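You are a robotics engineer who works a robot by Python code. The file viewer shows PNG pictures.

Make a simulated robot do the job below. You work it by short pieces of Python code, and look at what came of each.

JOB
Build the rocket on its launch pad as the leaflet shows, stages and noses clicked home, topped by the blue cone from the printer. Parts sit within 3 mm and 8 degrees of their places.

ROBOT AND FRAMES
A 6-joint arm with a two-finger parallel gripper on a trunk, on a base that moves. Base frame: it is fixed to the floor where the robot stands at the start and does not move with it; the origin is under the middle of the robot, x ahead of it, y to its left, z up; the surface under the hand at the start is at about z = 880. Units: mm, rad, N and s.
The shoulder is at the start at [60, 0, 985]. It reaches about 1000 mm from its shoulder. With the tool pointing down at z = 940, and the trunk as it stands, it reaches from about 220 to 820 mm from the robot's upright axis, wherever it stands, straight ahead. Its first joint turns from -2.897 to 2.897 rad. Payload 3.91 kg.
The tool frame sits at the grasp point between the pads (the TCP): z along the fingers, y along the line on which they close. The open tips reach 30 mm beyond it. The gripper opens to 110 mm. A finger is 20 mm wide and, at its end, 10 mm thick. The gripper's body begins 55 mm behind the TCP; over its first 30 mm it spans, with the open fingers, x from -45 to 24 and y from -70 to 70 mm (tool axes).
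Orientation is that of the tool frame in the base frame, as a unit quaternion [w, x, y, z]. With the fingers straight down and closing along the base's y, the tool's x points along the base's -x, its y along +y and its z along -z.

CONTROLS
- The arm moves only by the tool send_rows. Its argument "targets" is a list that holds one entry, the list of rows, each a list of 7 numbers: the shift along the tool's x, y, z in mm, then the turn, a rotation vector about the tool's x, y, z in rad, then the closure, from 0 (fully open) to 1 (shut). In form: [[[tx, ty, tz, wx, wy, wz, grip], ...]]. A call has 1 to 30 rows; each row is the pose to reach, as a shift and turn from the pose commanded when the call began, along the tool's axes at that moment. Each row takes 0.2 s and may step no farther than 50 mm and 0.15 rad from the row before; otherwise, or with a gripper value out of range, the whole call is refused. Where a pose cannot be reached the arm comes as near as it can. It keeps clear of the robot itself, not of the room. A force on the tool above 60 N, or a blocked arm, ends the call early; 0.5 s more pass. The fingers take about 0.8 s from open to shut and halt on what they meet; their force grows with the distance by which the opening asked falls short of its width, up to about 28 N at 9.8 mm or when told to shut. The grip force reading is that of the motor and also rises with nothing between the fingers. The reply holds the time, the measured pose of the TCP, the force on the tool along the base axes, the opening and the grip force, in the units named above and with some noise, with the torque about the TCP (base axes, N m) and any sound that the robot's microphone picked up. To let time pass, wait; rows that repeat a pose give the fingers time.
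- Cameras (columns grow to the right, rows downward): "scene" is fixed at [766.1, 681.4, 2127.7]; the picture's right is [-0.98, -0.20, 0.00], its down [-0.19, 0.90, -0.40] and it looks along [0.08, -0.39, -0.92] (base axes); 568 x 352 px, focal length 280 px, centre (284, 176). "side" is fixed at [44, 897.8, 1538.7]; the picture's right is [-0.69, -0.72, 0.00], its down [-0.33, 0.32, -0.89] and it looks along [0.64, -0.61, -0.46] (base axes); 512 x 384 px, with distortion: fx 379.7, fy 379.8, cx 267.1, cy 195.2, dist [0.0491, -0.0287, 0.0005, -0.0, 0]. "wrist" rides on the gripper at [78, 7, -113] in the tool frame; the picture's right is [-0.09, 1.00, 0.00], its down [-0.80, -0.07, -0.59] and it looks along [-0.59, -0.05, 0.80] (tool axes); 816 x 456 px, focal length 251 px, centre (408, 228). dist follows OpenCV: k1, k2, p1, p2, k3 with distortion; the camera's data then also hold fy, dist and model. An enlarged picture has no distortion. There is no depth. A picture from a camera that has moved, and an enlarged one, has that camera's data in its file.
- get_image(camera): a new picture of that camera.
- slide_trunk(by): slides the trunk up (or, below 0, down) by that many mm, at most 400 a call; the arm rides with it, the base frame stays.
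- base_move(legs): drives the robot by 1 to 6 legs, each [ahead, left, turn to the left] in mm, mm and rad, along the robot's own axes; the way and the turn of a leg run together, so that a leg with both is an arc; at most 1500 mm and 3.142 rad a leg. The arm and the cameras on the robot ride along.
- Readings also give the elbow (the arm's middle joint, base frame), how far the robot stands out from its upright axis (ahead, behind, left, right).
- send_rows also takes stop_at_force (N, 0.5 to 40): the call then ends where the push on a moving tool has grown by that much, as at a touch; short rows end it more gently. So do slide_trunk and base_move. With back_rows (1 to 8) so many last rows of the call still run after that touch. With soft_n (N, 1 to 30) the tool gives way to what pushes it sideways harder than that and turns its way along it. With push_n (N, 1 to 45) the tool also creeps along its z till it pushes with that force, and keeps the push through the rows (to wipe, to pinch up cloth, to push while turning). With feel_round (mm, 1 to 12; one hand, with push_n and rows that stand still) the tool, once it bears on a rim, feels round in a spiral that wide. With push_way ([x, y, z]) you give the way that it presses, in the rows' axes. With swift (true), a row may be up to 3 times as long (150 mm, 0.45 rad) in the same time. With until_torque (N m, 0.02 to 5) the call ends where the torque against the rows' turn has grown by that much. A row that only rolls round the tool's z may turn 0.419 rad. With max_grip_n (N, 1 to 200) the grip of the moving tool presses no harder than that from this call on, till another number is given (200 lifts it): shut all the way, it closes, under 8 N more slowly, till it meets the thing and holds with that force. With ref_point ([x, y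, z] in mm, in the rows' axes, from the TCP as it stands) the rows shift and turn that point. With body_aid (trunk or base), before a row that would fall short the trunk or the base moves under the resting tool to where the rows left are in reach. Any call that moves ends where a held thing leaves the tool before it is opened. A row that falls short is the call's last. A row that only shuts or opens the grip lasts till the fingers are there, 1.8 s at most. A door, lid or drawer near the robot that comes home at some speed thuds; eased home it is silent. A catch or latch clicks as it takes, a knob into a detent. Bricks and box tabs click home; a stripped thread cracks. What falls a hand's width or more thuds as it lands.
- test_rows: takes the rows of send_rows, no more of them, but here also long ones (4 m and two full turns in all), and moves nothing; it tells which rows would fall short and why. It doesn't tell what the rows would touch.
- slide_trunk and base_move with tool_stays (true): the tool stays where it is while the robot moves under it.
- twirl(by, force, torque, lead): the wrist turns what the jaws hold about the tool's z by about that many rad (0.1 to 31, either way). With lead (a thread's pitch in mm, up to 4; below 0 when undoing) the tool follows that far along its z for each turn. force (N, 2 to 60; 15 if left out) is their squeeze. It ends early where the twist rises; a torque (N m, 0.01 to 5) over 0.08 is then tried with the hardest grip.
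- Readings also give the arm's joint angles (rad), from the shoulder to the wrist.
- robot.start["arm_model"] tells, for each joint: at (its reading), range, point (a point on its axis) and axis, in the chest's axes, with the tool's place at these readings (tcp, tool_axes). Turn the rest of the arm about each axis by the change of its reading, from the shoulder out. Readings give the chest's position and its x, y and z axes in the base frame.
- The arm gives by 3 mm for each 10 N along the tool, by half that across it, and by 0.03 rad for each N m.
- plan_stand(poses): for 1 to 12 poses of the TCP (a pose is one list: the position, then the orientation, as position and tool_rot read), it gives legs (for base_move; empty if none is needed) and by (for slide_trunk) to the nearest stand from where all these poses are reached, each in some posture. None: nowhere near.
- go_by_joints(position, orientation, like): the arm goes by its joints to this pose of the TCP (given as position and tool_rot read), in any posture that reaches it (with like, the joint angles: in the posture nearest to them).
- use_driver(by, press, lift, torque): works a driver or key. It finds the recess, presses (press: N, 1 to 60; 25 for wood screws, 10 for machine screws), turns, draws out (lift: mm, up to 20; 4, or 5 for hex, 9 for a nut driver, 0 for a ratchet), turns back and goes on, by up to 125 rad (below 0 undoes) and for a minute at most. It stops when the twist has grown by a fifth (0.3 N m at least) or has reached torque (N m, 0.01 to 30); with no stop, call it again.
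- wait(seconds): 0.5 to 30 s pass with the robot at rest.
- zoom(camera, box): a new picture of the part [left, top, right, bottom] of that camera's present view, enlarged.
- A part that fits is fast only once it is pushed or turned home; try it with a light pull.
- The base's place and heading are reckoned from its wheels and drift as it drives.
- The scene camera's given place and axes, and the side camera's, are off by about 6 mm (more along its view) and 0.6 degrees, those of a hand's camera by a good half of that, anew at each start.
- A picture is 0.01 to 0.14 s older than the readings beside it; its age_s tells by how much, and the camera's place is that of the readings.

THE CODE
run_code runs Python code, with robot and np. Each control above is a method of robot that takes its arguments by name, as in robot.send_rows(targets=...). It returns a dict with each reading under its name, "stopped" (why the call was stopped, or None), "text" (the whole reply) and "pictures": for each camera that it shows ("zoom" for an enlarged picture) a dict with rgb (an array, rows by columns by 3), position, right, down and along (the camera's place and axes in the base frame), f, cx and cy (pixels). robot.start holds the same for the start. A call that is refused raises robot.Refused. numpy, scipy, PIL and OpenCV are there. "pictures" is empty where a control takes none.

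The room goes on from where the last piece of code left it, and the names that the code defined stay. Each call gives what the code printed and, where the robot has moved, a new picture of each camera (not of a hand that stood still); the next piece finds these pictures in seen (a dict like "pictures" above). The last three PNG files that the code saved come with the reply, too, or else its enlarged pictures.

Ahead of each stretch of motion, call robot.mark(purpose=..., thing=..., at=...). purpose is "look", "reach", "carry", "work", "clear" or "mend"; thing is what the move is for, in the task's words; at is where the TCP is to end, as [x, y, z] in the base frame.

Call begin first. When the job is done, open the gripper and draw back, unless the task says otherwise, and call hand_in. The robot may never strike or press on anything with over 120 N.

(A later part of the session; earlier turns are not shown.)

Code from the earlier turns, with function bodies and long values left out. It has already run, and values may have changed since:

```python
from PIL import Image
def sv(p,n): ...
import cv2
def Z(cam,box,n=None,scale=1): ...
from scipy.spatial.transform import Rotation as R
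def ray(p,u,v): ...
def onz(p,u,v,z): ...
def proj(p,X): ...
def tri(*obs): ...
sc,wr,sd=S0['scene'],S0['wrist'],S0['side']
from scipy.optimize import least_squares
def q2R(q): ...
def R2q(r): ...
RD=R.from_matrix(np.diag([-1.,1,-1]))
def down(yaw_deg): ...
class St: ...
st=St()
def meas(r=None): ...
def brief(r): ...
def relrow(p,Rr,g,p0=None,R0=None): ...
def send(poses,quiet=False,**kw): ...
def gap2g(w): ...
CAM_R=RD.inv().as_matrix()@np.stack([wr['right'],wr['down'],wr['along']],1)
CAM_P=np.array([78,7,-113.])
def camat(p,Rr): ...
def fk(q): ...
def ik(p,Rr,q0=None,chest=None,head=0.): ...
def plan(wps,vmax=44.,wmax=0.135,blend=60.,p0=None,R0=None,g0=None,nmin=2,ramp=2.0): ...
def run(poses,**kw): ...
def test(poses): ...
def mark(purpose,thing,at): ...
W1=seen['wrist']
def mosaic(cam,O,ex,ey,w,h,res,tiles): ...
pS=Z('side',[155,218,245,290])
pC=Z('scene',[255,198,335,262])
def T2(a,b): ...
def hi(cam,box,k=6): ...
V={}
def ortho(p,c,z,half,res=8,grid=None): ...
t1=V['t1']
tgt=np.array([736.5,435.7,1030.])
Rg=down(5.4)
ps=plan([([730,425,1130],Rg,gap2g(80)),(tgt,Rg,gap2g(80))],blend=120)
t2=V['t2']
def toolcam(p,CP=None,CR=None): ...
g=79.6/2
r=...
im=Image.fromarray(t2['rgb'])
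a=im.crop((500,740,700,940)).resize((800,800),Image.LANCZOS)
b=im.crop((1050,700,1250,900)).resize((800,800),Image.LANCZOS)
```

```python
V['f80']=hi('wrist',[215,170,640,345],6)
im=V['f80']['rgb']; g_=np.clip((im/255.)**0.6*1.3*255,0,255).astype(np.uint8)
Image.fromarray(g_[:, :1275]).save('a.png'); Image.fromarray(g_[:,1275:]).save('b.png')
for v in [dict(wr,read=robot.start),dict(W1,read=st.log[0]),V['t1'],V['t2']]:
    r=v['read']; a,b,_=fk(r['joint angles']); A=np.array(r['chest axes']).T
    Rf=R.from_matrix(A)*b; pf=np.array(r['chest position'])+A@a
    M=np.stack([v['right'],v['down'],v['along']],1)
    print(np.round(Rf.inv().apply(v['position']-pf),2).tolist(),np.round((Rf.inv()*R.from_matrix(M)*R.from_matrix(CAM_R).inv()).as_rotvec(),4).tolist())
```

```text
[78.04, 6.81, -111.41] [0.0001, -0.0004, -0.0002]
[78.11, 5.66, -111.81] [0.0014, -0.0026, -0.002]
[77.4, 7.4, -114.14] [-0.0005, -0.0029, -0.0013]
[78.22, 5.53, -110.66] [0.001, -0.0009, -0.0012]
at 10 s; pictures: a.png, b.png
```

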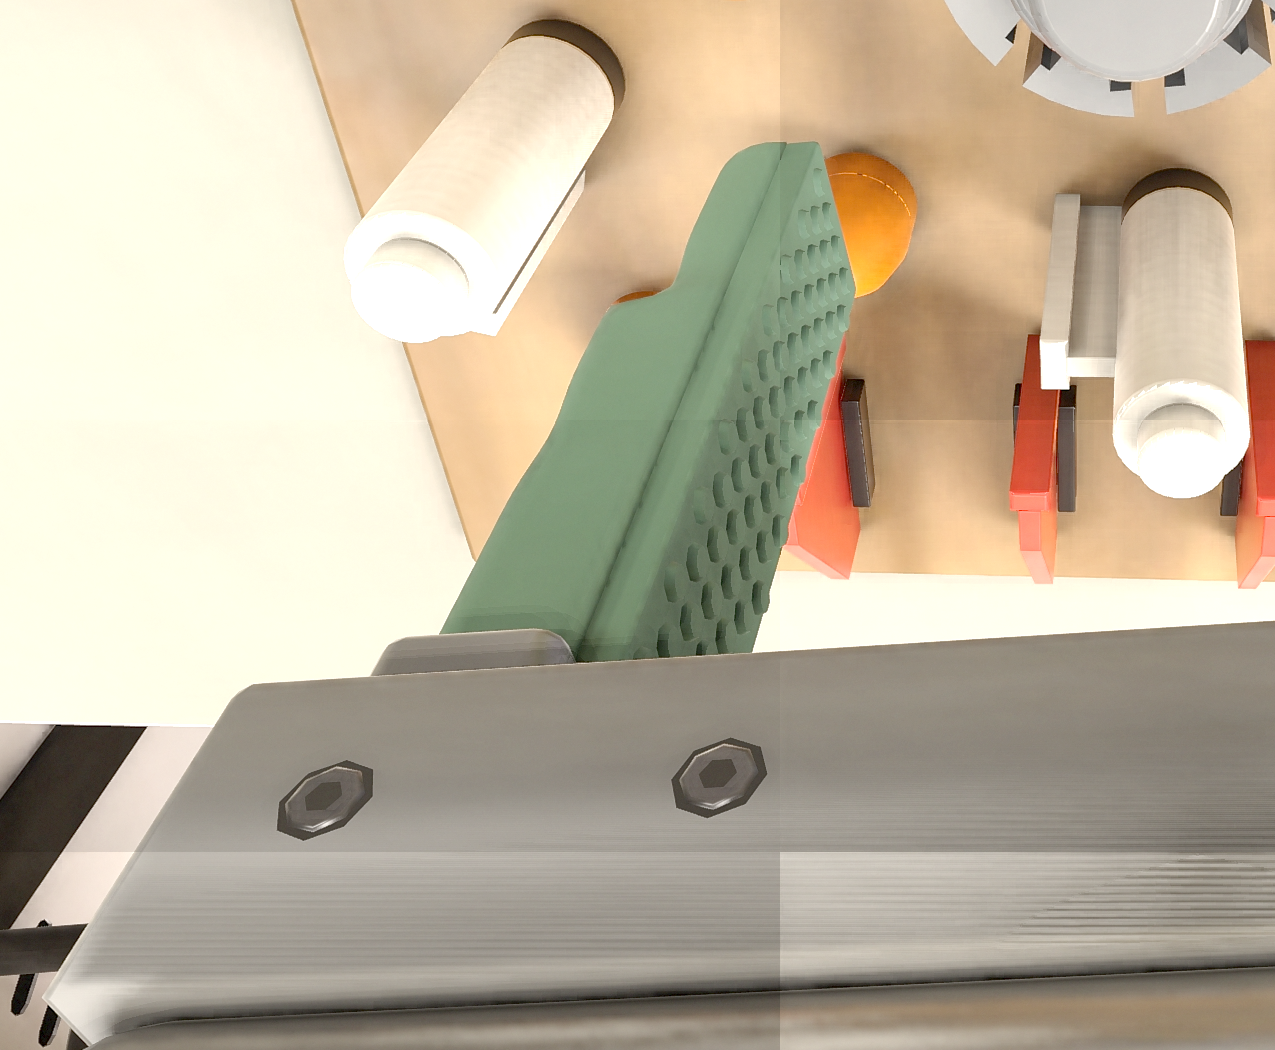

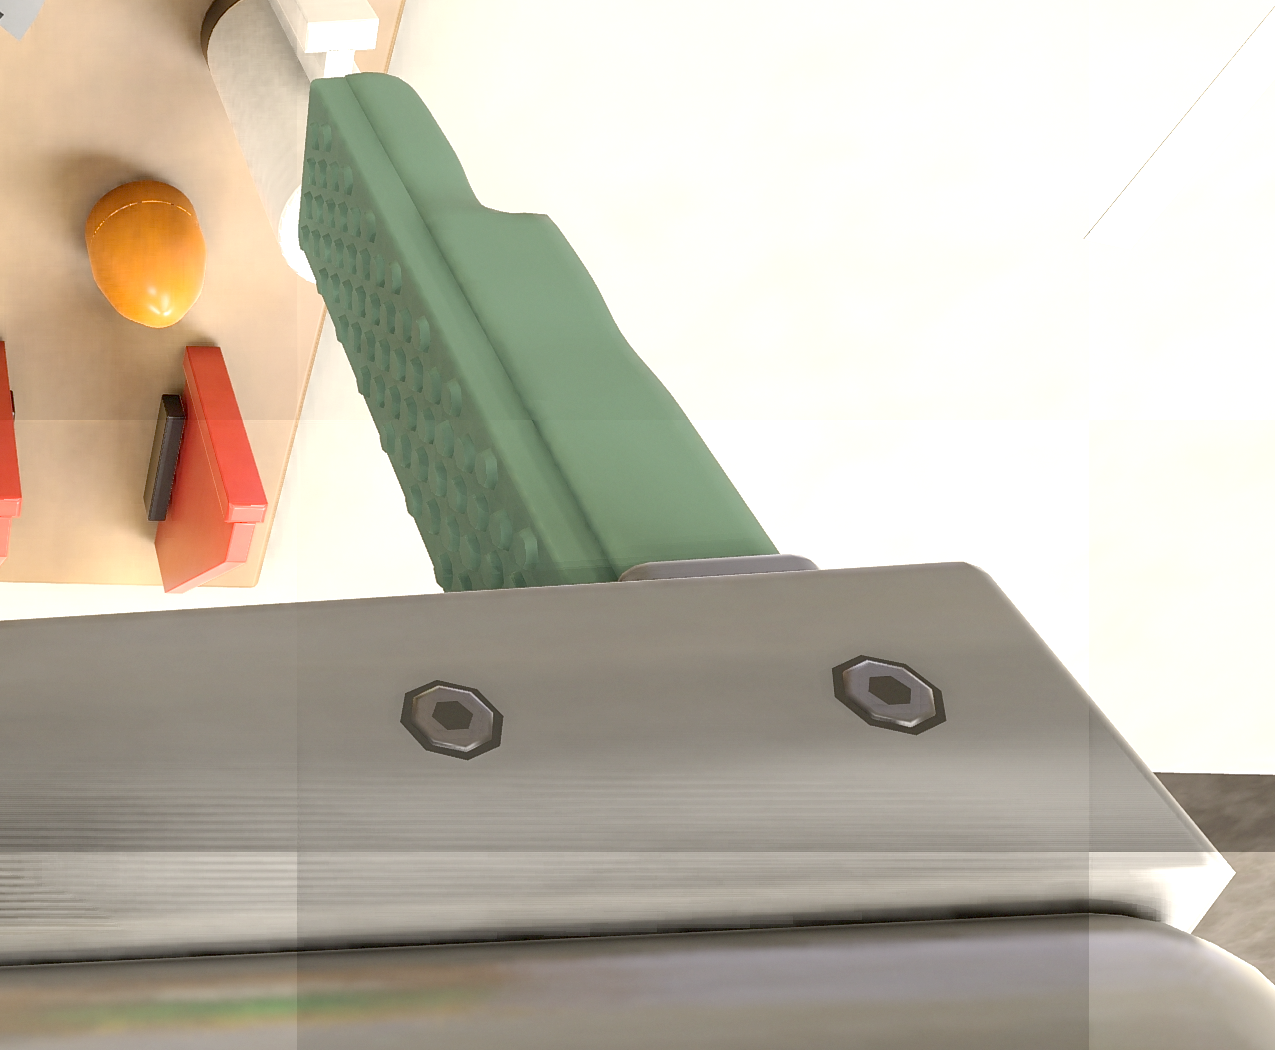

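```python
f80=V['f80']
CAM_P=np.array([77.8,7.2,-112.5])
def mount(d): return CAM_P+d[:3], R.from_rotvec(d[3:6]).as_matrix()@CAM_R
def finger_res(d,e):
    cp,cr=mount(d); c=toolcam(f80,cp,cr)
    w,b,zt,sx,sz,y1,y2=e
    g=79.6/2+b
    res=[(proj(c,[[w,-g,zt],[w,g,zt],[-w,-g,zt],[-w,g,zt]])-np.array([[819,141],[1587,79],[857,297],[1573,238]])).ravel()/2.5]
    res.append((proj(c,[[sx,-y1,sz],[sx,-y2,sz],[sx,y2,sz],[sx,y1,sz]])-np.array([[324,797],[718,775],[1727,715],[2164,690]])).ravel()/1.5)
    for s,uv in [(-1,(752,652)),(1,(1718,593))]:
        a,bb=proj(c,[[-w,s*g,zt],[-w,s*g,-20]]); n=np.array([-(bb-a)[1],(bb-a)[0]]); n/=np.linalg.norm(n); res.append([(np.array(uv)-a)@n/6])
    res.append([(w-10)/.7,b/.7,(zt-30)/1.,(sx-24)/3])
    return np.concatenate(res)
def f(x): return np.r_[finger_res(x[:6],x[6:]),x[:3]/3,x[3:6]/.006]
s=least_squares(f,np.r_[np.zeros(6),10,0,30,24,-65,45,25])
print(np.round(s.x,4).tolist()); print(np.round(s.fun,1)); print(np.sqrt(np.diag(np.linalg.inv(s.jac.T@s.jac))).round(4).tolist())
DCAM=s.x[:6].copy(); EF=s.x[6:].copy()
def toolpose(v):
    M=np.stack([v['right'],v['down'],v['along']],1); Rt=R.from_matrix(M@CAM_R.T); return np.array(v['position'])-Rt.apply(CAM_P),Rt
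def fix(v,d=None,dp=None):
    d=DCAM if d is None else d; p,Rt=toolpose(v)
    if dp is not None: p=p+dp[:3]; Rt=R.from_rotvec(dp[3:6])*Rt
    cp,cr=mount(d); M=Rt.as_matrix()@cr; o=dict(v); o.update(position=p+Rt.apply(cp),right=M[:,0],down=M[:,1],along=M[:,2]); return o
a,b=fix(t1),fix(t2)
print('core top',tri((a,563,645),(b,813,672)))
print('corner',tri((a,682,966),(b,1081,1072)))
print('b1',tri((a,698,380),(b,1074,177)))
print('b3',tri((a,571,853),(b,847,989)))
print('b4',tri((a,280,823),(b,326,882)))
```

```text
[4.2077, -4.469, 2.1738, 0.002, 0.0032, 0.0029, 9.7512, 0.0288, 29.7585, 23.7965, -63.2286, 44.2892, 24.308]
[-0.3  0.1 -0.1 -0.2  0.1 -1.   0.   0.9  0.   0.3 -0.1 -0.4 -0.   0.2
  0.  -0.2  0.3  0.2 -0.4  0.  -0.2 -0.1  1.4 -1.5  0.7  0.3  0.5  0.5]
[1.2733, 0.2936, 1.931, 0.0014, 0.0053, 0.0018, 0.1892, 0.5114, 0.9669, 2.5966, 2.4872, 2.123, 1.1676]
core top (array([729.5, 427.8, 959. ]), [0.4, 0.4])
corner (array([909.4, 520.6, 885.9]), [0.5, 0.5])
b1 (array([654.3, 466.2, 958.9]), [0.1, 0.1])
b3 (array([805.1, 435.2, 962.6]), [0.1, 0.1])
b4 (array([776.5, 323.6, 961.8]), [0.1, 0.1])
at 10 s; pictures: none, as the robot has not moved
```

```python
from scipy.ndimage import map_coordinates, gaussian_filter, gaussian_filter1d
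def prep(v):
    if 'fl' not in v:
        v['fl']=gaussian_filter(np.asarray(v['rgb']).astype(np.float32),(0.7,0.7,0))
    return v['fl']
def find_edges(v,c,X,T,rng,thr=2.0):
    fl=prep(v); uv=proj(c,X); t=proj(c,X+T*.05)-uv; t/=np.linalg.norm(t,axis=1,keepdims=True)+1e-12; n=np.stack([-t[:,1],t[:,0]],1)
    s=np.arange(-rng-2,rng+2.01,.5); prof=0
    for a in (-2,0,2):
        P=uv[:,None,:]+s[None,:,None]*n[:,None,:]+a*t[:,None,:]-.5
        prof=prof+np.stack([map_coordinates(fl[...,k],[P[...,1],P[...,0]],order=1,mode='nearest') for k in range(3)],-1)/3
    g=np.linalg.norm(gaussian_filter1d(prof,1.5,axis=1,order=1),axis=2)*2/np.sqrt(3)
    gw=g*np.exp(-.5*(s/(rng*1.0))**2); gw[:,:4]=0; gw[:,-4:]=0
    i=gw.argmax(1); k=np.arange(len(i)); i=np.clip(i,1,len(s)-2)
    a,b,cc=g[k,i-1],g[k,i],g[k,i+1]; den=a-2*b+cc; off=np.where(den<-1e-6,.5*(a-cc)/np.where(den<-1e-6,den,-1),9)
    H,W=fl.shape[:2]
    ok=(b>thr)&(abs(off)<1.01)&(uv[:,0]>3)&(uv[:,1]>3)&(uv[:,0]<W-3)&(uv[:,1]<H-3)
    return uv+(s[i]+np.clip(off,-1,1)*.5)[:,None]*n,n,ok
def seg(a,b,n=5,m=.15):
    a=np.array(a,float);b=np.array(b,float); s=np.linspace(m,1-m,n)[:,None]; d=(b-a)/(np.linalg.norm(b-a)+1e-12)
    return a+s*(b-a),np.tile(d,(n,1))
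def arc(r,z,a0=0,a1=360,n=36,c=(0,0)):
    a=np.radians(a0+(a1-a0)*(np.arange(n)+.5)/n)
    return np.stack([c[0]+r*np.cos(a),c[1]+r*np.sin(a),np.full(n,float(z))],1),np.stack([-np.sin(a),np.cos(a),0*a],1)
def cat(L): return np.vstack([l[0] for l in L]),np.vstack([l[1] for l in L])
def place(XT,pose):
    """pose: x,y,z,yaw(deg)[,rx,ry deg]"""
    Rr=R.from_euler('z',pose[3],degrees=True)
    if len(pose)>4: Rr=R.from_rotvec(np.radians([pose[4],pose[5],0]))*Rr
    return Rr.apply(XT[0])+np.array(pose[:3]),Rr.apply(XT[1])
def hid_cyl(cam,X,c,r,z0,z1):
    o=np.array(cam['position']); h=np.zeros(len(X),bool)
    for z in np.linspace(z0,z1,12):
        t=(z-X[:,2])/(o[2]-X[:,2]); P=X+t[:,None]*(o-X); h|=(t>0)&(t<1)&(np.hypot(P[:,0]-c[0],P[:,1]-c[1])<r)
    return h
def hand_mask(v,gap,margin=1.5):
    c=toolcam(v,*mount(DCAM)); m=np.zeros(v['rgb'].shape[:2],np.uint8); e=margin
    def hull(P): cv2.fillConvexPoly(m,cv2.convexHull(proj(c,P).astype(np.int32)),1)
    for s in(-1,1):
        hull([[x,s*y,z] for x in(-10-e,10+e) for y in(gap/2-e,gap/2+10+e) for z in(30+e,-55)])
        hull([[x,s*y,z] for x in(-11-e,11+e) for y in(gap/2,gap/2+19+e) for z in(3,-55)])
    hull([[x,y,z] for x in(-45,24.5) for y in(-58,58) for z in(-54,-85)])
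    return m>0
def inmask(m,uv):
    i=np.clip(uv[:,1].astype(int),0,m.shape[0]-1); j=np.clip(uv[:,0].astype(int),0,m.shape[1]-1); return m[i,j]
def efit(model,x0,views,rngs=(10,5,3,2),prior=None,thr=2.0,verbose=True):
    """model(x,k)->(cam,X,T,visible) for view k"""
    x=np.array(x0,float)
    for rng in rngs:
        E=[]
        for k,v in enumerate(views):
            c,X,T,vis=model(x,k); uv,n,ok=find_edges(v,c,X,T,rng,thr); ok&=vis; E.append((uv[ok],n[ok],ok))
        def f(x):
            o=[]
            for k in range(len(views)):
                c,X,T,_=model(x,k); uv,n,ok=E[k]; d=((proj(c,X[ok])-uv)*n).sum(1); sc=max(.8,rng/4)
                o.append(np.sign(d)*sc*np.sqrt(np.log1p((d/sc)**2)))
            if prior: o.append(prior(x))
            return np.concatenate(o)
        s=least_squares(f,x,x_scale='jac',max_nfev=40); x=s.x
    sdv=np.sqrt(np.diag(np.linalg.pinv(s.jac.T@s.jac)))
    if verbose: print('x',np.round(x,2).tolist(),'\n sd',np.round(sdv,2).tolist(),'n',[len(e[0]) for e in E],'rms',round(float(np.sqrt(np.mean(s.fun**2))),2))
    efit.E=E; efit.sd=sdv
    return x
def overlay(v,c,X,vis=None,up=1,pad=30,gam=1.,col=(255,0,255),box=None):
    uv=proj(c,X if vis is None else X[vis]); im=np.asarray(v['rgb']); H,W=im.shape[:2]
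    x0,y0=np.maximum(uv.min(0)-pad,0).astype(int); x1,y1=np.minimum(uv.max(0)+pad,[W,H]).astype(int)
    if box: x0,y0,x1,y1=box
    o=cv2.resize(((im[y0:y1,x0:x1]/255.)**gam*255).astype(np.uint8),None,fx=up,fy=up,interpolation=cv2.INTER_CUBIC)
    for u,w in uv: cv2.circle(o,(int(round(((u-x0)*up-.5)*16)),int(round(((w-y0)*up-.5)*16))),20,col,-1,cv2.LINE_AA,4)
    return o
def side_by(ims,n):
    H=max(i.shape[0] for i in ims); Image.fromarray(np.hstack([np.pad(i,((0,H-i.shape[0]),(0,4),(0,0))) for i in ims])).save(n)
CORE=np.array([28.,18.3,23.8,4.9,7.9,10.9]) # R, r_in, r_head, neck, fin head, booster head
def core_top(d):
    Ro,ri,rh,wn,wf,wb=d; L=[]
    for k in range(8):
        w=(wf if k%2==0 else wb)/2; l=[]
        for s in(-1,1): l+=[seg([rh,s*wn/2,0],[np.sqrt(Ro**2-wn**2/4),s*wn/2,0],4,.2),seg([ri,s*w,0],[rh,s*w,0],4,.25),seg([rh,s*wn/2,0],[rh,s*w,0],2,.35)]
        l+=[seg([ri,-w,0],[ri,w,0],5,.15),arc(Ro,0,8,37,8)]
        L.append(place(cat(l),[0,0,0,45*k]))
    return cat(L)
def core_vis(c,X,p): return ~(hid_cyl(c,X,p,18.3,p[2]+.5,p[2]+8)|hid_cyl(c,X,p,14.5,p[2]+8,p[2]+21))
views=[t1,V['t2c']]; cams=[fix(v) for v in views]
def model(x,k):
    p=[x[0]+(x[10] if k==0 else 0),x[1]+(x[11] if k==0 else 0),x[2],x[3]]
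    X,T=place(core_top(x[4:10]),p); return cams[k],X,T,core_vis(cams[k],X,p)
c0=onz(cams[1],*proj(V['t2c'],[[734.7,433.4,941]])[0],939); print(c0)
c1=onz(cams[0],*proj(t1,[[736.5,435.7,941]])[0],939); print(c1)
x=efit(model,np.r_[c0,50.4,CORE,(c1-c0)[:2]],views,rngs=(6,4,3,2))
side_by([overlay(views[k],*[model(x,k)[i] for i in (0,1,3)],up=(4,2)[k]) for k in range(2)],'a.png')
```

```text
[730.2 427.9 939. ]
[730.3 429.4 939. ]
x [729.84, 427.86, 939.76, 50.39, 28.06, 18.11, 23.55, 4.76, 7.96, 10.96, -0.04, 1.43] 
 sd [0.17, 0.02, 0.45, 0.03, 0.06, 0.06, 0.06, 0.03, 0.06, 0.06, 0.04, 0.17] n [217, 207] rms 0.17
at 10 s; pictures: a.png
```

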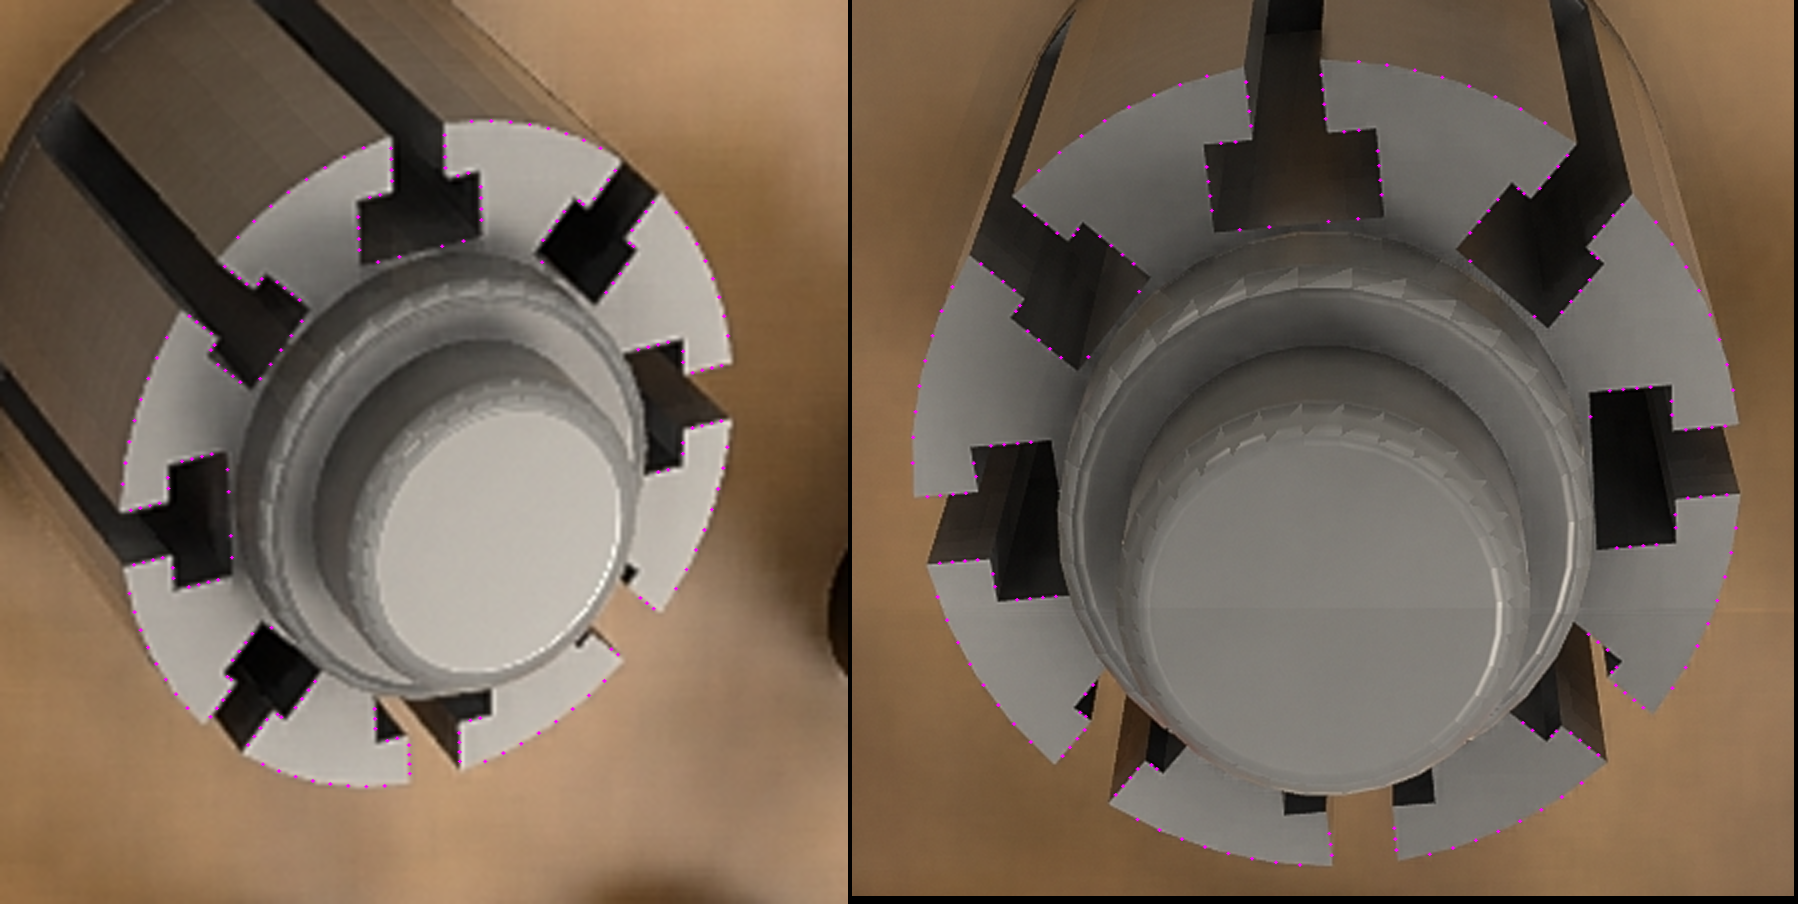

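```python
CORE=np.array([28.,18.07,23.5,4.75,7.95,10.95])
def rpy(Rr): return np.round((Rr*RD.inv()).as_euler('xyz',degrees=True),2).tolist()
def poses_now(v=None):
    v=v or robot.get_image(camera='wrist')['pictures']['wrist']; p,Rt=toolpose(v); pm,Rm=meas(); r=st.last
    a,b,_=fk(r['joint angles']); A=np.array(r['chest axes']).T
    print('cmd',np.round(st.p,2).tolist(),rpy(st.R),'| cam',np.round(p,2).tolist(),rpy(Rt),'| tcp',pm,rpy(Rm),'| fk',np.array(r['chest position'])+A@a,rpy(R.from_matrix(A)*b))
    return p,Rt
p,Rt=poses_now(); st.p=p; st.R=Rt
Rg=down(5.39); tgt=np.array([729.8,427.9,940.])
ps=plan([(tgt+[0,0,50],Rg,gap2g(70)),(tgt,Rg,gap2g(70))],vmax=25,blend=40)
mark('reach','grey core stage',tgt); r=run(ps); poses_now()
V['t3']=hi('wrist',[345,125,481,262],6)
c=fix(V['t3']); 
def model(x,k):
    X,T=place(core_top(CORE),x); return c,X,T,core_vis(c,X,x)
x=efit(model,[729.84,427.86,939.76,50.39,0,0],[V['t3']],rngs=(16,8,4,2))
side_by([overlay(V['t3'],*[model(x,0)[i] for i in (0,1,3)])],'a.png')
```

```text
cmd [736.5, 435.7, 1030.0] [0.0, 0.0, 5.4] | cam [736.38, 436.38, 1028.06] [0.07, 0.02, 5.47] | tcp [ 735.9  436.8 1027.8] [0.13, 0.22, 5.5] | fk [ 736.5  438.1 1029.8] [0.13, 0.08, 5.4]
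t 11.6 p [732.  430.6 971.5] rpy [3.15, -1.29, 5.24] F [4.6, 1.2, 57.5] T [2.18, 0.33, -0.17] gap 70.5 gf 2.2 | stop: None ["joints allow a turn about the tool's z of: [2.793, -2.967]"]
cmd [729.8, 427.9, 940.0] [0.0, 0.0, 5.39] | cam [729.42, 430.8, 970.71] [3.32, -1.33, 5.26] | tcp [732.  430.6 971.5] [3.15, -1.29, 5.24] | fk [731.9 431.3 971.5] [3.05, -1.18, 5.29]
x [729.27, 424.2, 940.56, 42.49, -6.5, -3.17] 
 sd [0.3, 0.09, 0.51, 0.31, 0.5, 0.72] n [19] rms 0.56
at 12 s; pictures: scene, wrist, side, a.png
```

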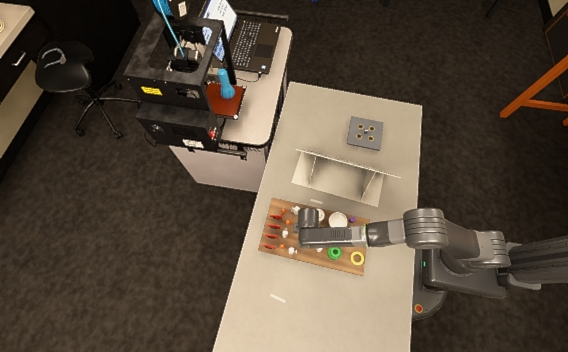

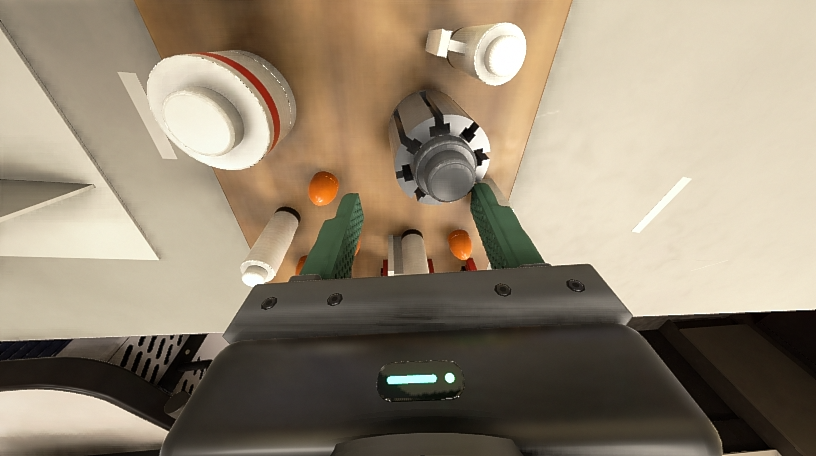

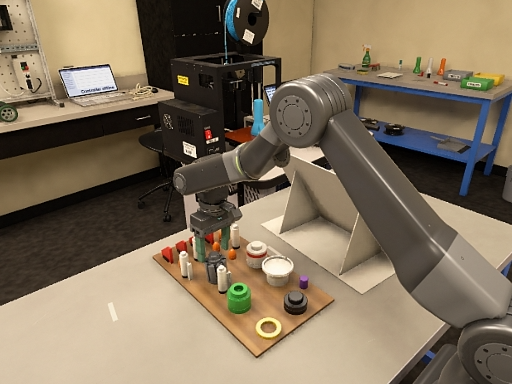

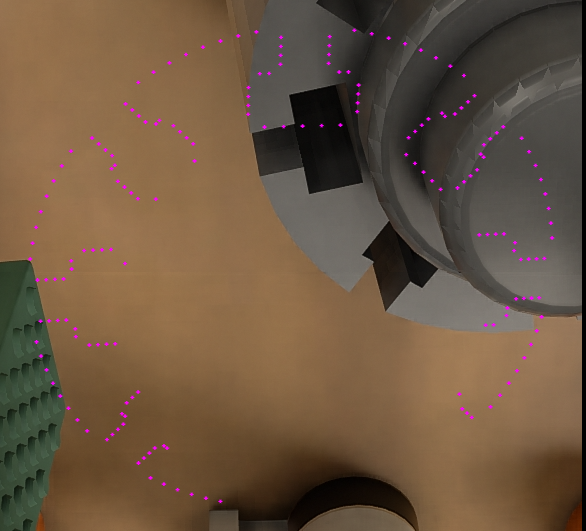

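```python
print(st.last['text'])
for q in ps: print(q[0],rpy(q[1]),round(q[2],3))
V['t3w']=hi('wrist',[140,0,560,280],4); c=fix(V['t3w'])
P=np.array([[729.5,427.8,959],[654.3,466.2,959],[776.5,323.6,961.8],[682,326.5,945],[805,435,962]])
sv(dict(rgb=overlay(V['t3w'],c,np.vstack([P,place(core_top(CORE),[729.84,427.86,939.76,50.39])[0]]),box=(0,0,1680,1120))),'a.png')
Z('side',[170,215,255,300],'b.png',2.5)
```

```text
t: 11.6
position: [732.0, 430.6, 971.5]
tool_rot: [0.01, -0.046, 0.998, 0.028]
force: [4.6, 1.2, 57.5]
torque: [2.18, 0.33, -0.17]
finger_gap: 70.5
grasp_force: 2.2
joint angles: [-0.155, 1.026, 0.0, 1.002, 0.059, 1.093, 0.038]
elbow: [424.5, 434.4, 1380.6]
joints allow a turn about the tool's z of: [2.793, -2.967]
trunk travel left (down, up): [-529.0, 11.0]
robot x, y, heading: [26.3, 384.2, 0.0]
stands out: [749.0, 280.0, 280.0, 280.0]
chest position: [25.9, 383.2, 1115.8]
chest axes: [[1.0, 0.0025, 0.0024], [-0.0025, 1.0, 0.0002], [-0.0024, -0.0002, 1.0]]
[ 735.4  435.2 1022.7] [0.06, 0.02, 5.46] 0.286
[ 732.7  431.6 1006.6] [0.03, 0.01, 5.43] 0.324
[730.3 428.5 984.6] [0.01, 0.0, 5.4] 0.364
[729.8 427.9 962.3] [0.0, 0.0, 5.39] 0.364
[729.8 427.9 945.6] [0.0, 0.0, 5.39] 0.364
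[729.8 427.9 940. ] [0.0, 0.0, 5.39] 0.364
at 12 s; pictures: a.png, b.png
```

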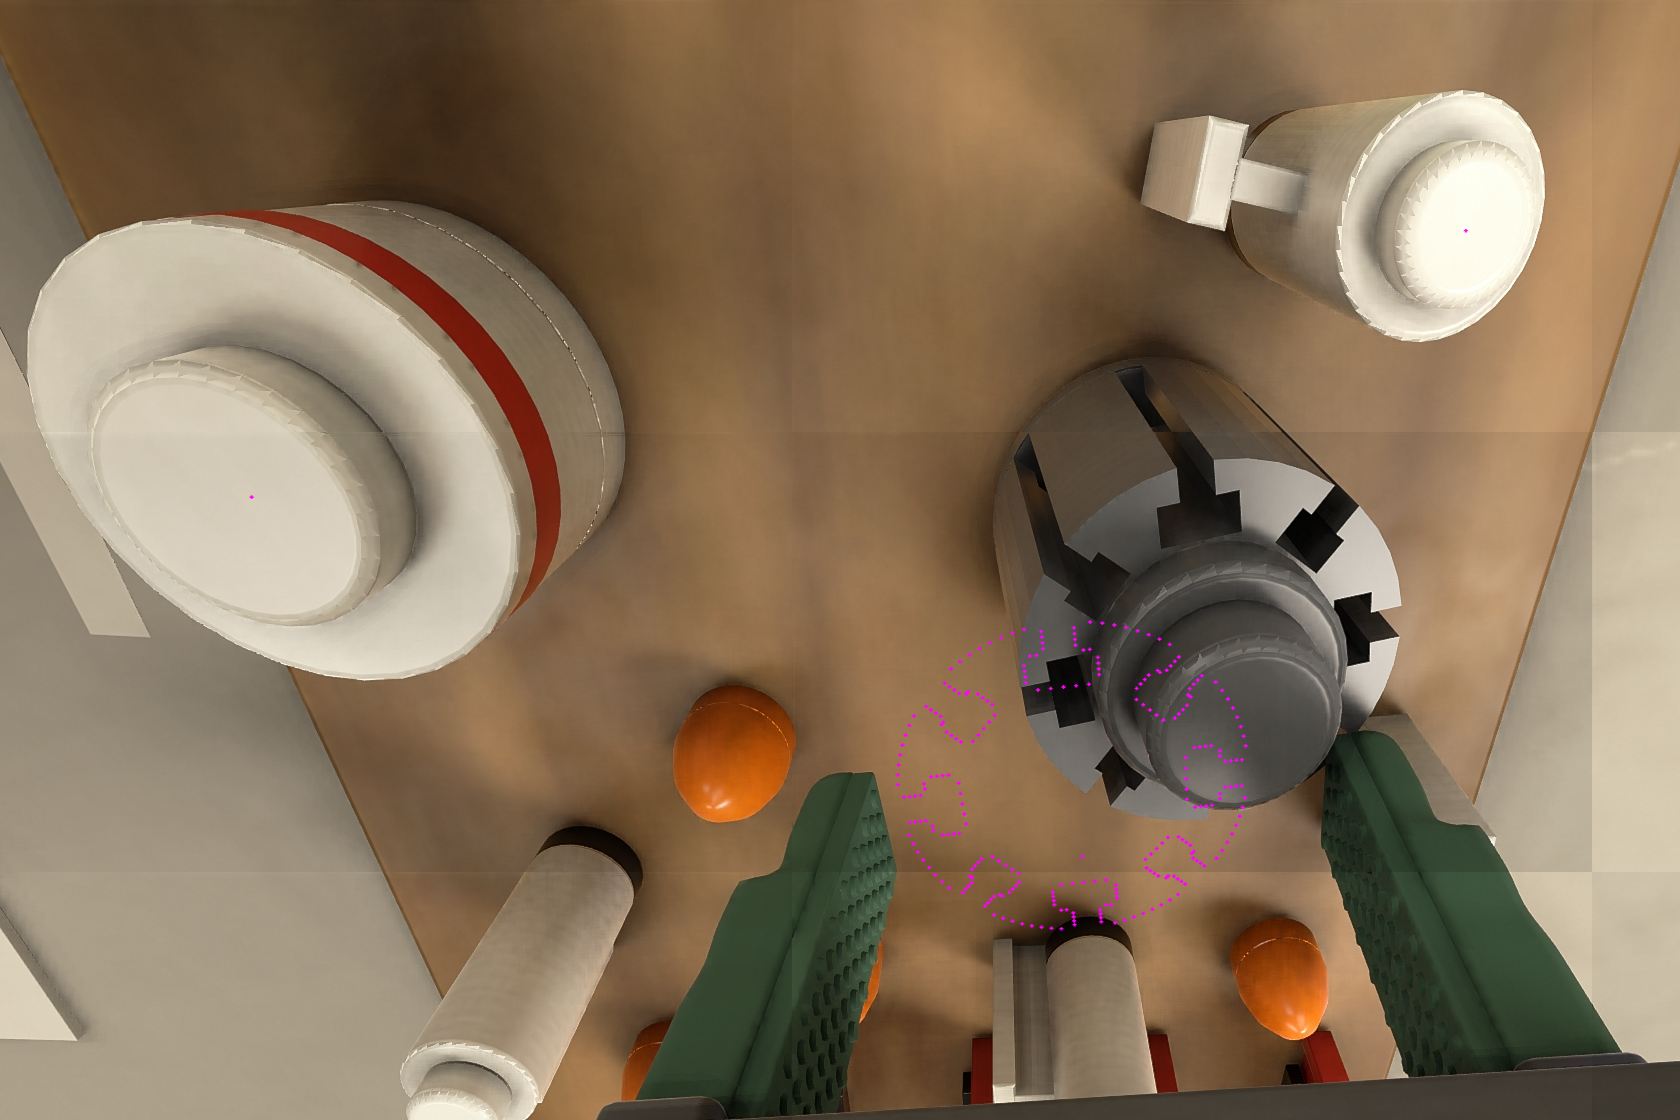

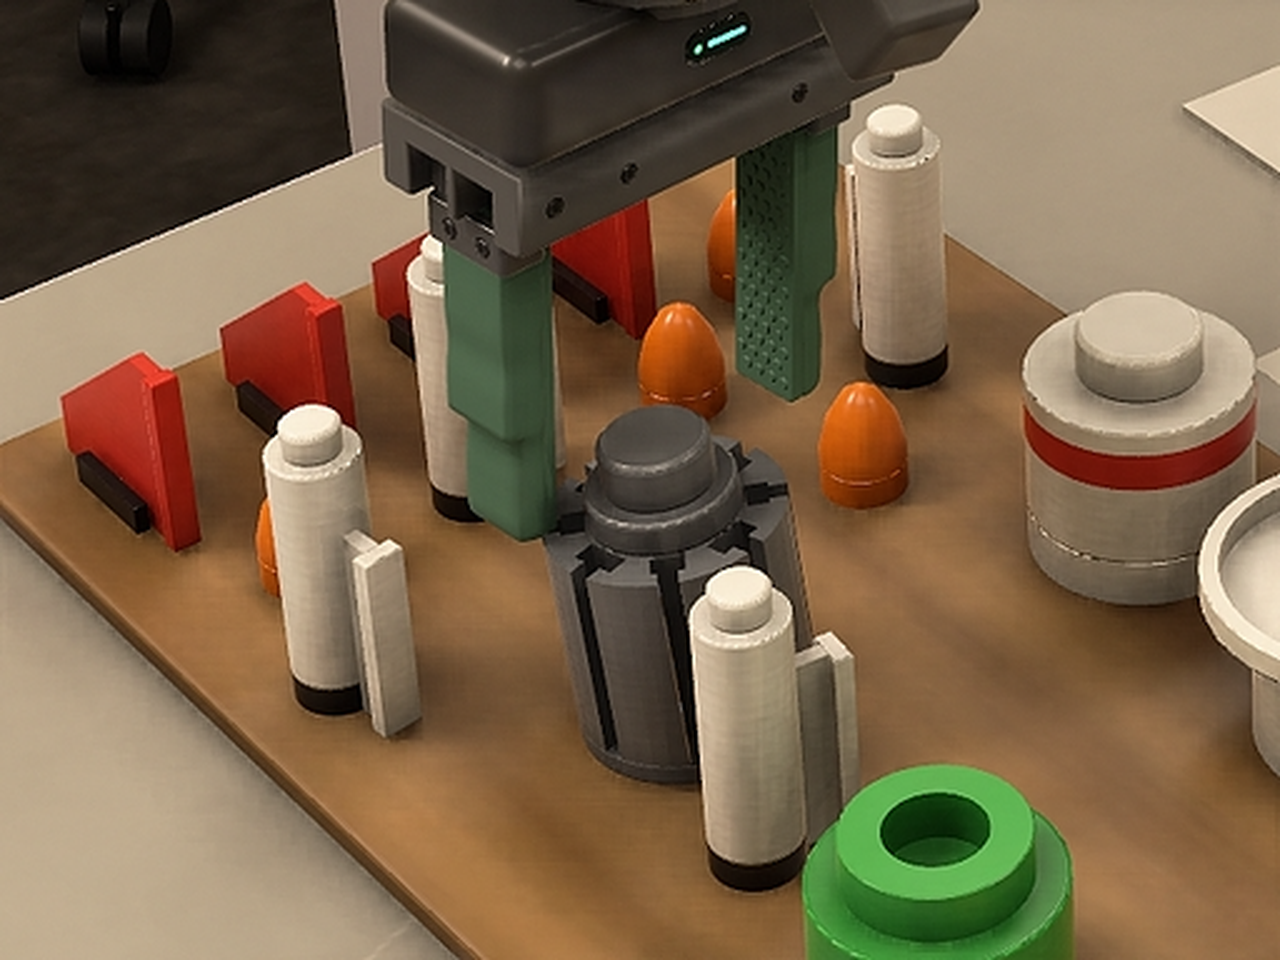

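```python
v=V['t3w']; c=fix(v)
Ro,ri,rh,wn,wf,wb=CORE
L=[];U=[]
def sl(k,a,b): return R.from_euler('z',45*k,degrees=True).apply([a,b,0])
# slot 3 faces the camera
obs=[(sl(3,rh,wb/2),(1157,508)),(sl(3,rh,-wb/2),(1240,491)),(sl(3,ri,wb/2),(1161,547)),(sl(3,ri,-wb/2),(1242,531)),(sl(5,27.9,-wn/2),(1021,688)),(sl(5,27.9,wn/2),(1028,715)),(sl(1,27.9,wn/2),(1402,605)),(sl(1,27.9,-wn/2),(1398,635))]
A=np.array([o[0] for o in obs]);B=np.array([o[1] for o in obs])
s=least_squares(lambda x:(proj(c,place((A,A),x)[0])-B).ravel(),[710,445,940,50,0,0]); print(s.x,s.fun)
def model(x,k):
    X,T=place(core_top(CORE),x); return c,X,T,core_vis(c,X,x)
x=efit(model,s.x,[v],rngs=(5,3,2))
print('base centre',place((np.array([[0,0,-54.]]),)*2,x)[0])
side_by([overlay(v,*[model(x,0)[i] for i in (0,1,3)],up=2)],'a.png')
print([relrow(*q,p0=np.array([736.38,436.38,1028.06]),R0=down(5.47)) for q in ps][-1])
```

```text
[707.1 447.6 942.5  55.1  -3.8   3.8] [ 0.2  0.  -0.3 -1.   0.6  1.5 -0.1  0.   0.1 -0.9 -0.5  0.4 -1.2 -0.1
  1.2  0.1]
x [706.99, 447.49, 942.99, 55.08, -3.61, 3.44] 
 sd [0.05, 0.03, 0.11, 0.05, 0.13, 0.14] n [174] rms 0.15
base centre [[703.7 444.1 889.2]]
[7.358388496834238, -7.814148624748471, 88.05999999999996, 0.0, 0.0, 0.0013962634015954644, 0.36363636363636365]
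at 12 s; pictures: a.png
```

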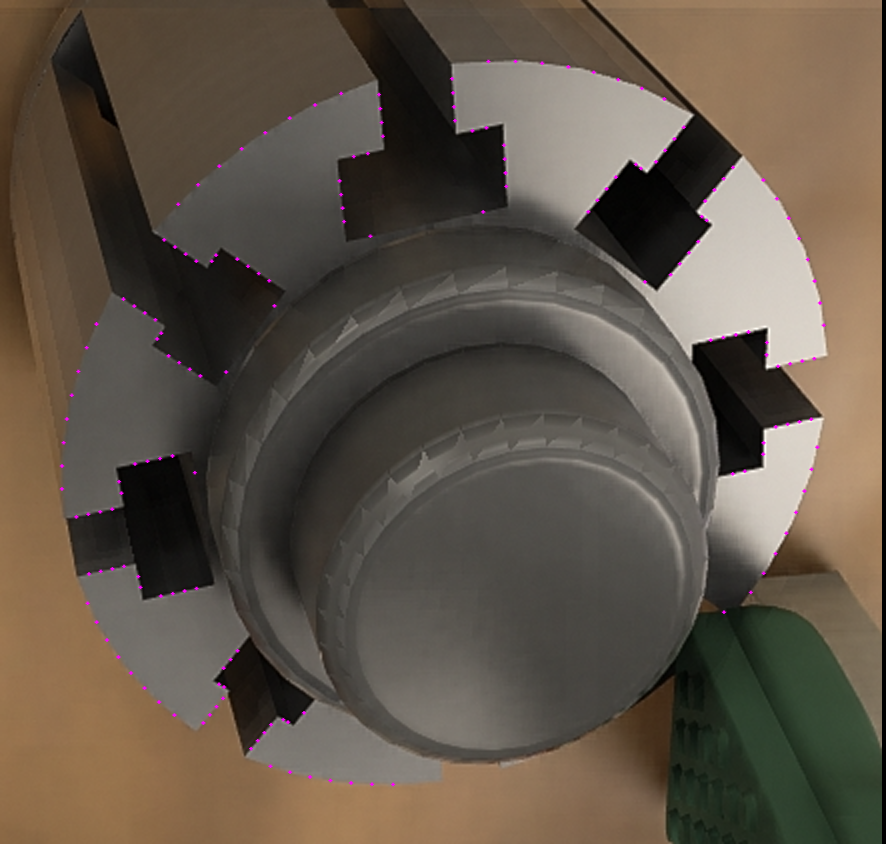

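```python
Rg=down(10); tgt=np.array([704.,444,1000.])
up=[(np.array([729.8,427.9,z]),down(5.39),st.g) for z in (948,957,965,972,979,987)]
ps=up+plan([([727,430,1000],down(6),gap2g(80)),(tgt,Rg,gap2g(80))],p0=up[-1][0],R0=up[-1][1],vmax=20,blend=20)
mark('mend','grey core stage',tgt); r=run(ps); poses_now()
V['t4']=hi('wrist',[335,110,471,225],6); v=V['t4']; c=fix(v)
def model(x,k):
    X,T=place(core_top(CORE),x); return c,X,T,core_vis(c,X,x)
x=efit(model,[704,444,939.8,55],[v],rngs=(24,12,6,3,2))
side_by([overlay(v,*[model(x,0)[i] for i in (0,1,3)],up=1.5,pad=100)],'a.png')
```

```text
t 14.3 p [ 704.   445.7 1003.1] rpy [-0.32, 0.26, 9.76] F [0.1, 0.4, 0.2] T [0.0, -0.02, 0.0] gap 79.7 gf 0.0 | stop: None ["joints allow a turn about the tool's z of: [2.967, -2.967]"]
cmd [704.0, 444.0, 1000.0] [0.0, 0.0, 10.0] | cam [703.37, 444.16, 1001.98] [-0.44, -0.02, 9.77] | tcp [ 704.   445.7 1003.1] [-0.32, 0.26, 9.76] | fk [ 702.6  444.7 1002.2] [-0.29, 0.22, 9.77]
x [703.16, 444.36, 940.12, 54.97] 
 sd [0.04, 0.02, 0.09, 0.03] n [198] rms 0.18
at 14 s; pictures: scene, wrist, side, a.png
```

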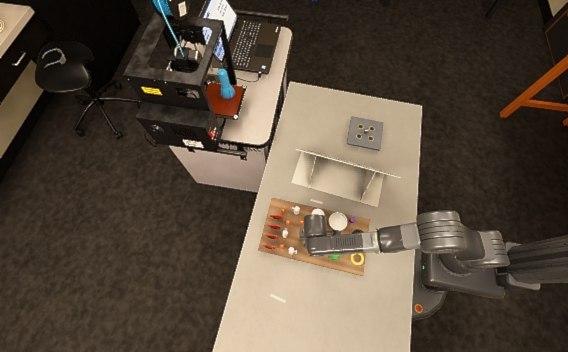

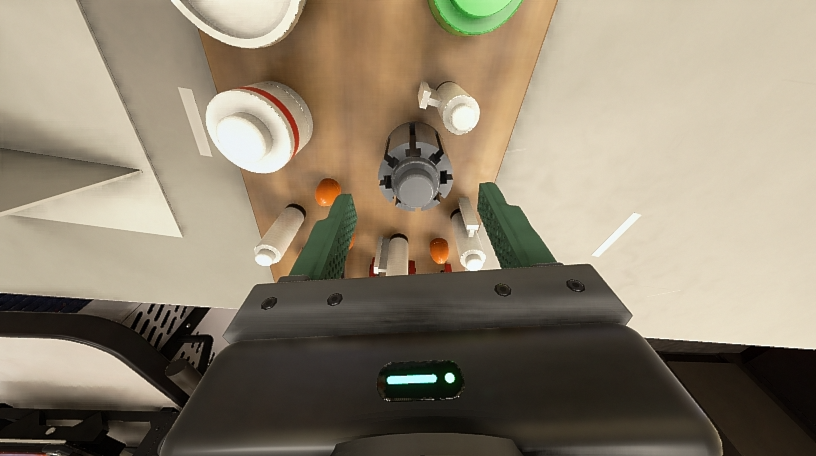

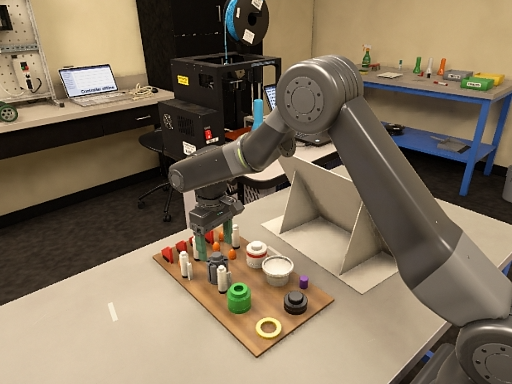

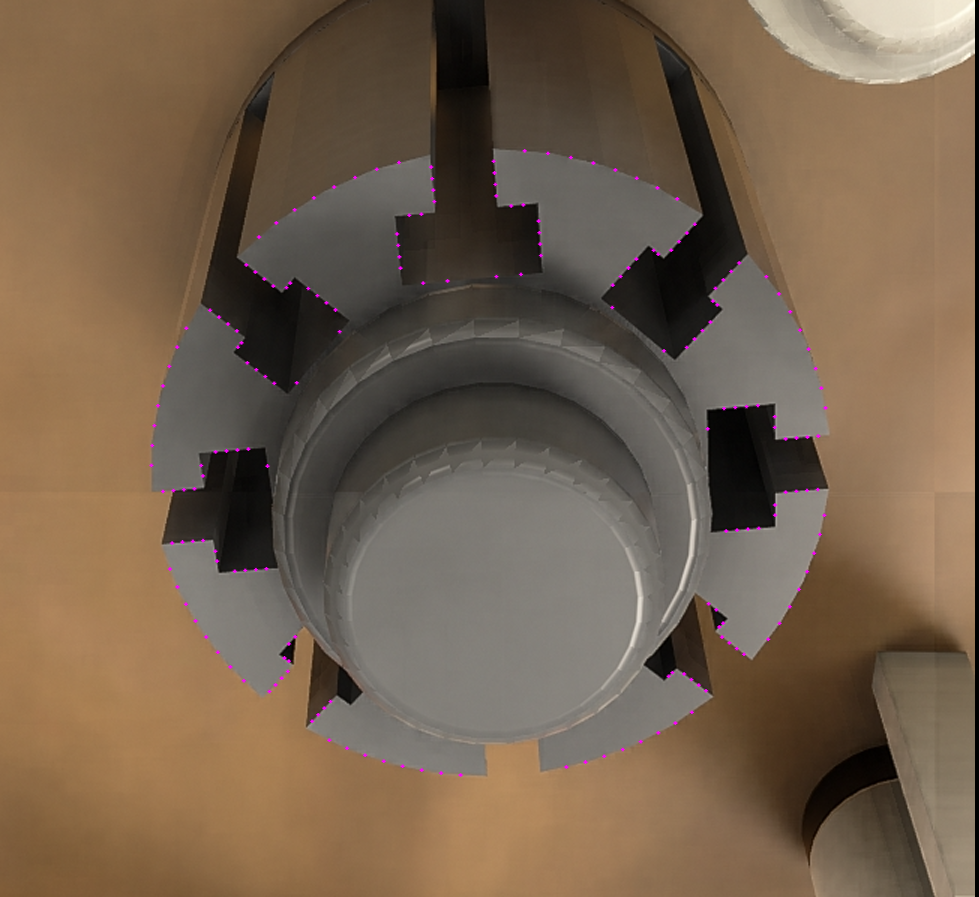

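```python
st.p=st.p+np.array([-.5,.4,2.0]); 
Rg=down(10.1); tgt=np.array([703.2,444.4,941.])
ps=plan([(tgt,Rg,gap2g(72))],vmax=10,ramp=1.5)
mark('reach','grey core stage',tgt); r=run(ps,stop_at_force=8); poses_now()
v=V['t5']=hi('wrist',[345,135,490,275],6); c=fix(v)
x=efit(model,[703.2,444.4,940,55],[v],rngs=(24,12,6,3,2))
side_by([overlay(v,*[model(x,0)[i] for i in (0,1,3)],up=1.2,pad=100)],'a.png')
```

```text
t 17.4 p [704.6 444.  939.7] rpy [-0.33, 0.14, 10.21] F [-0.1, 1.0, 0.8] T [-0.01, 0.02, 0.01] gap 72.6 gf 0.1 | stop: None ["joints allow a turn about the tool's z of: [2.967, -2.967]"]
cmd [703.2, 444.4, 941.0] [0.0, 0.0, 10.1] | cam [704.21, 444.42, 940.08] [-0.34, 0.12, 10.3] | tcp [704.6 444.  939.7] [-0.33, 0.14, 10.21] | fk [704.3 444.8 939.4] [-0.37, 0.16, 10.26]
x [703.08, 444.07, 941.3, 54.98] 
 sd [0.04, 0.01, 0.05, 0.03] n [163] rms 0.29
at 17 s; pictures: scene, wrist, side, a.png
```

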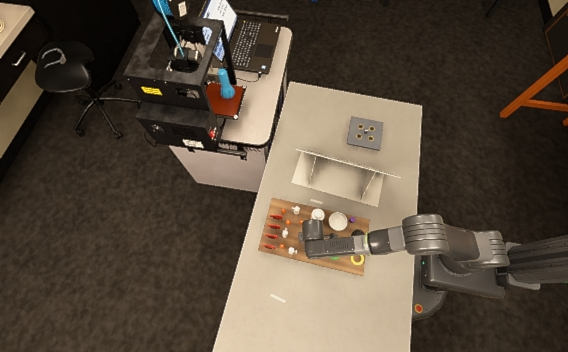

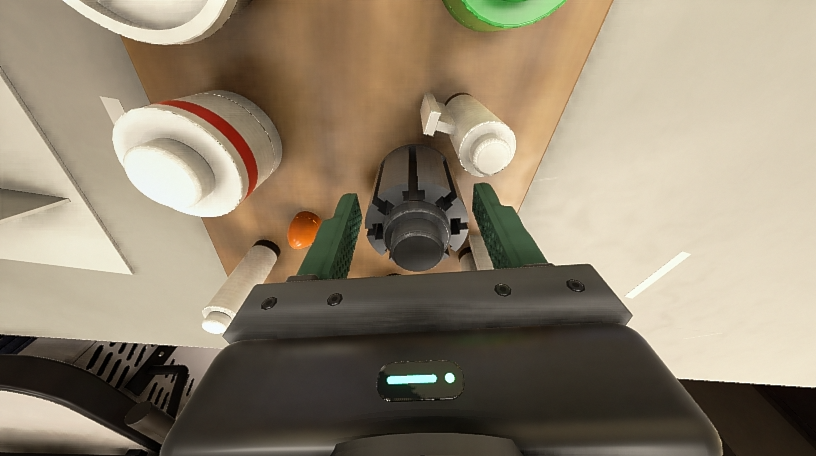

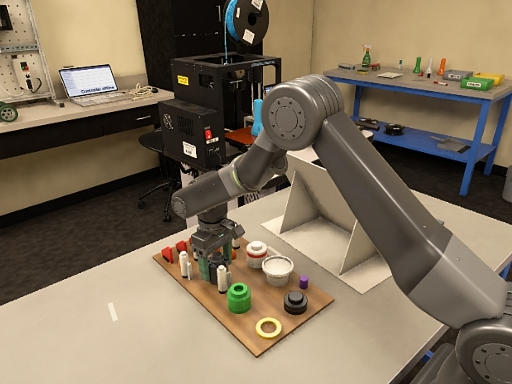

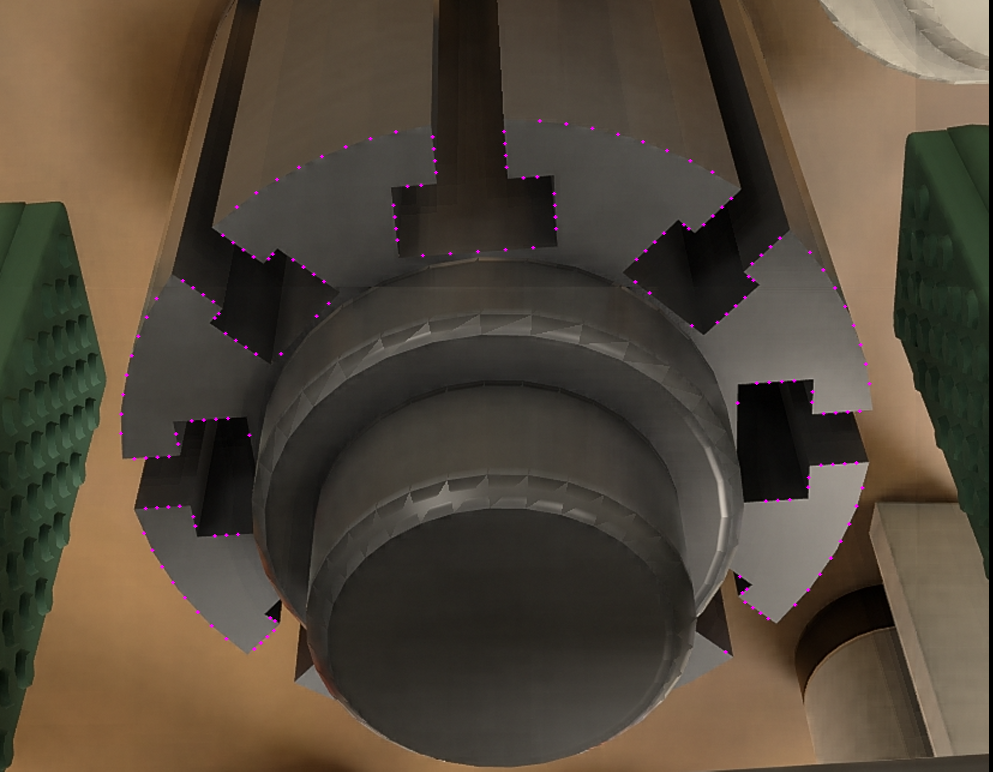

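```python
r=send([(st.p,st.R,1.0)]); poses_now()
v=V['t6']=hi('wrist',[345,135,490,275],6); c=fix(v)
x=efit(model,[703.2,444.4,941,55,0,0],[v],rngs=(12,6,3,2))
ct=toolcam(v,*mount(DCAM))
a=fix(V['p1']); print([onz(a,*uv,892) for uv in [(332,139),(565,120),(316,394),(915,338)]])
side_by([overlay(v,*[model(x,0)[i] for i in (0,1,3)],up=1.2,pad=100)],'a.png')
```

```text
t 18.6 p [704.6 443.5 940.1] rpy [-0.34, 0.03, 10.33] F [0.1, -0.5, 3.1] T [-0.04, 0.06, 0.0] gap 55.1 gf 28.0 | stop: None ['mean force: [0.22, -0.09, 1.37]', "joints allow a turn about the tool's z of: [2.967, -2.967]"]
cmd [703.2, 444.4, 941.0] [0.0, 0.0, 10.1] | cam [703.46, 443.72, 939.53] [-0.44, 0.17, 10.3] | tcp [704.6 443.5 940.1] [-0.34, 0.03, 10.33] | fk [704.1 444.7 939.6] [-0.36, 0.16, 10.26]
x [702.21, 443.33, 940.43, 55.0, -0.09, 0.17] 
 sd [0.05, 0.01, 0.06, 0.04, 0.07, 0.09] n [155] rms 0.26
[array([ 534.5, -199.2,  892. ]), array([ 536.3, -139.6,  892. ]), array([ 587.9, -253.8,  892. ]), array([592.7, -85. , 892. ])]
at 19 s; pictures: scene, wrist, side, a.png
```

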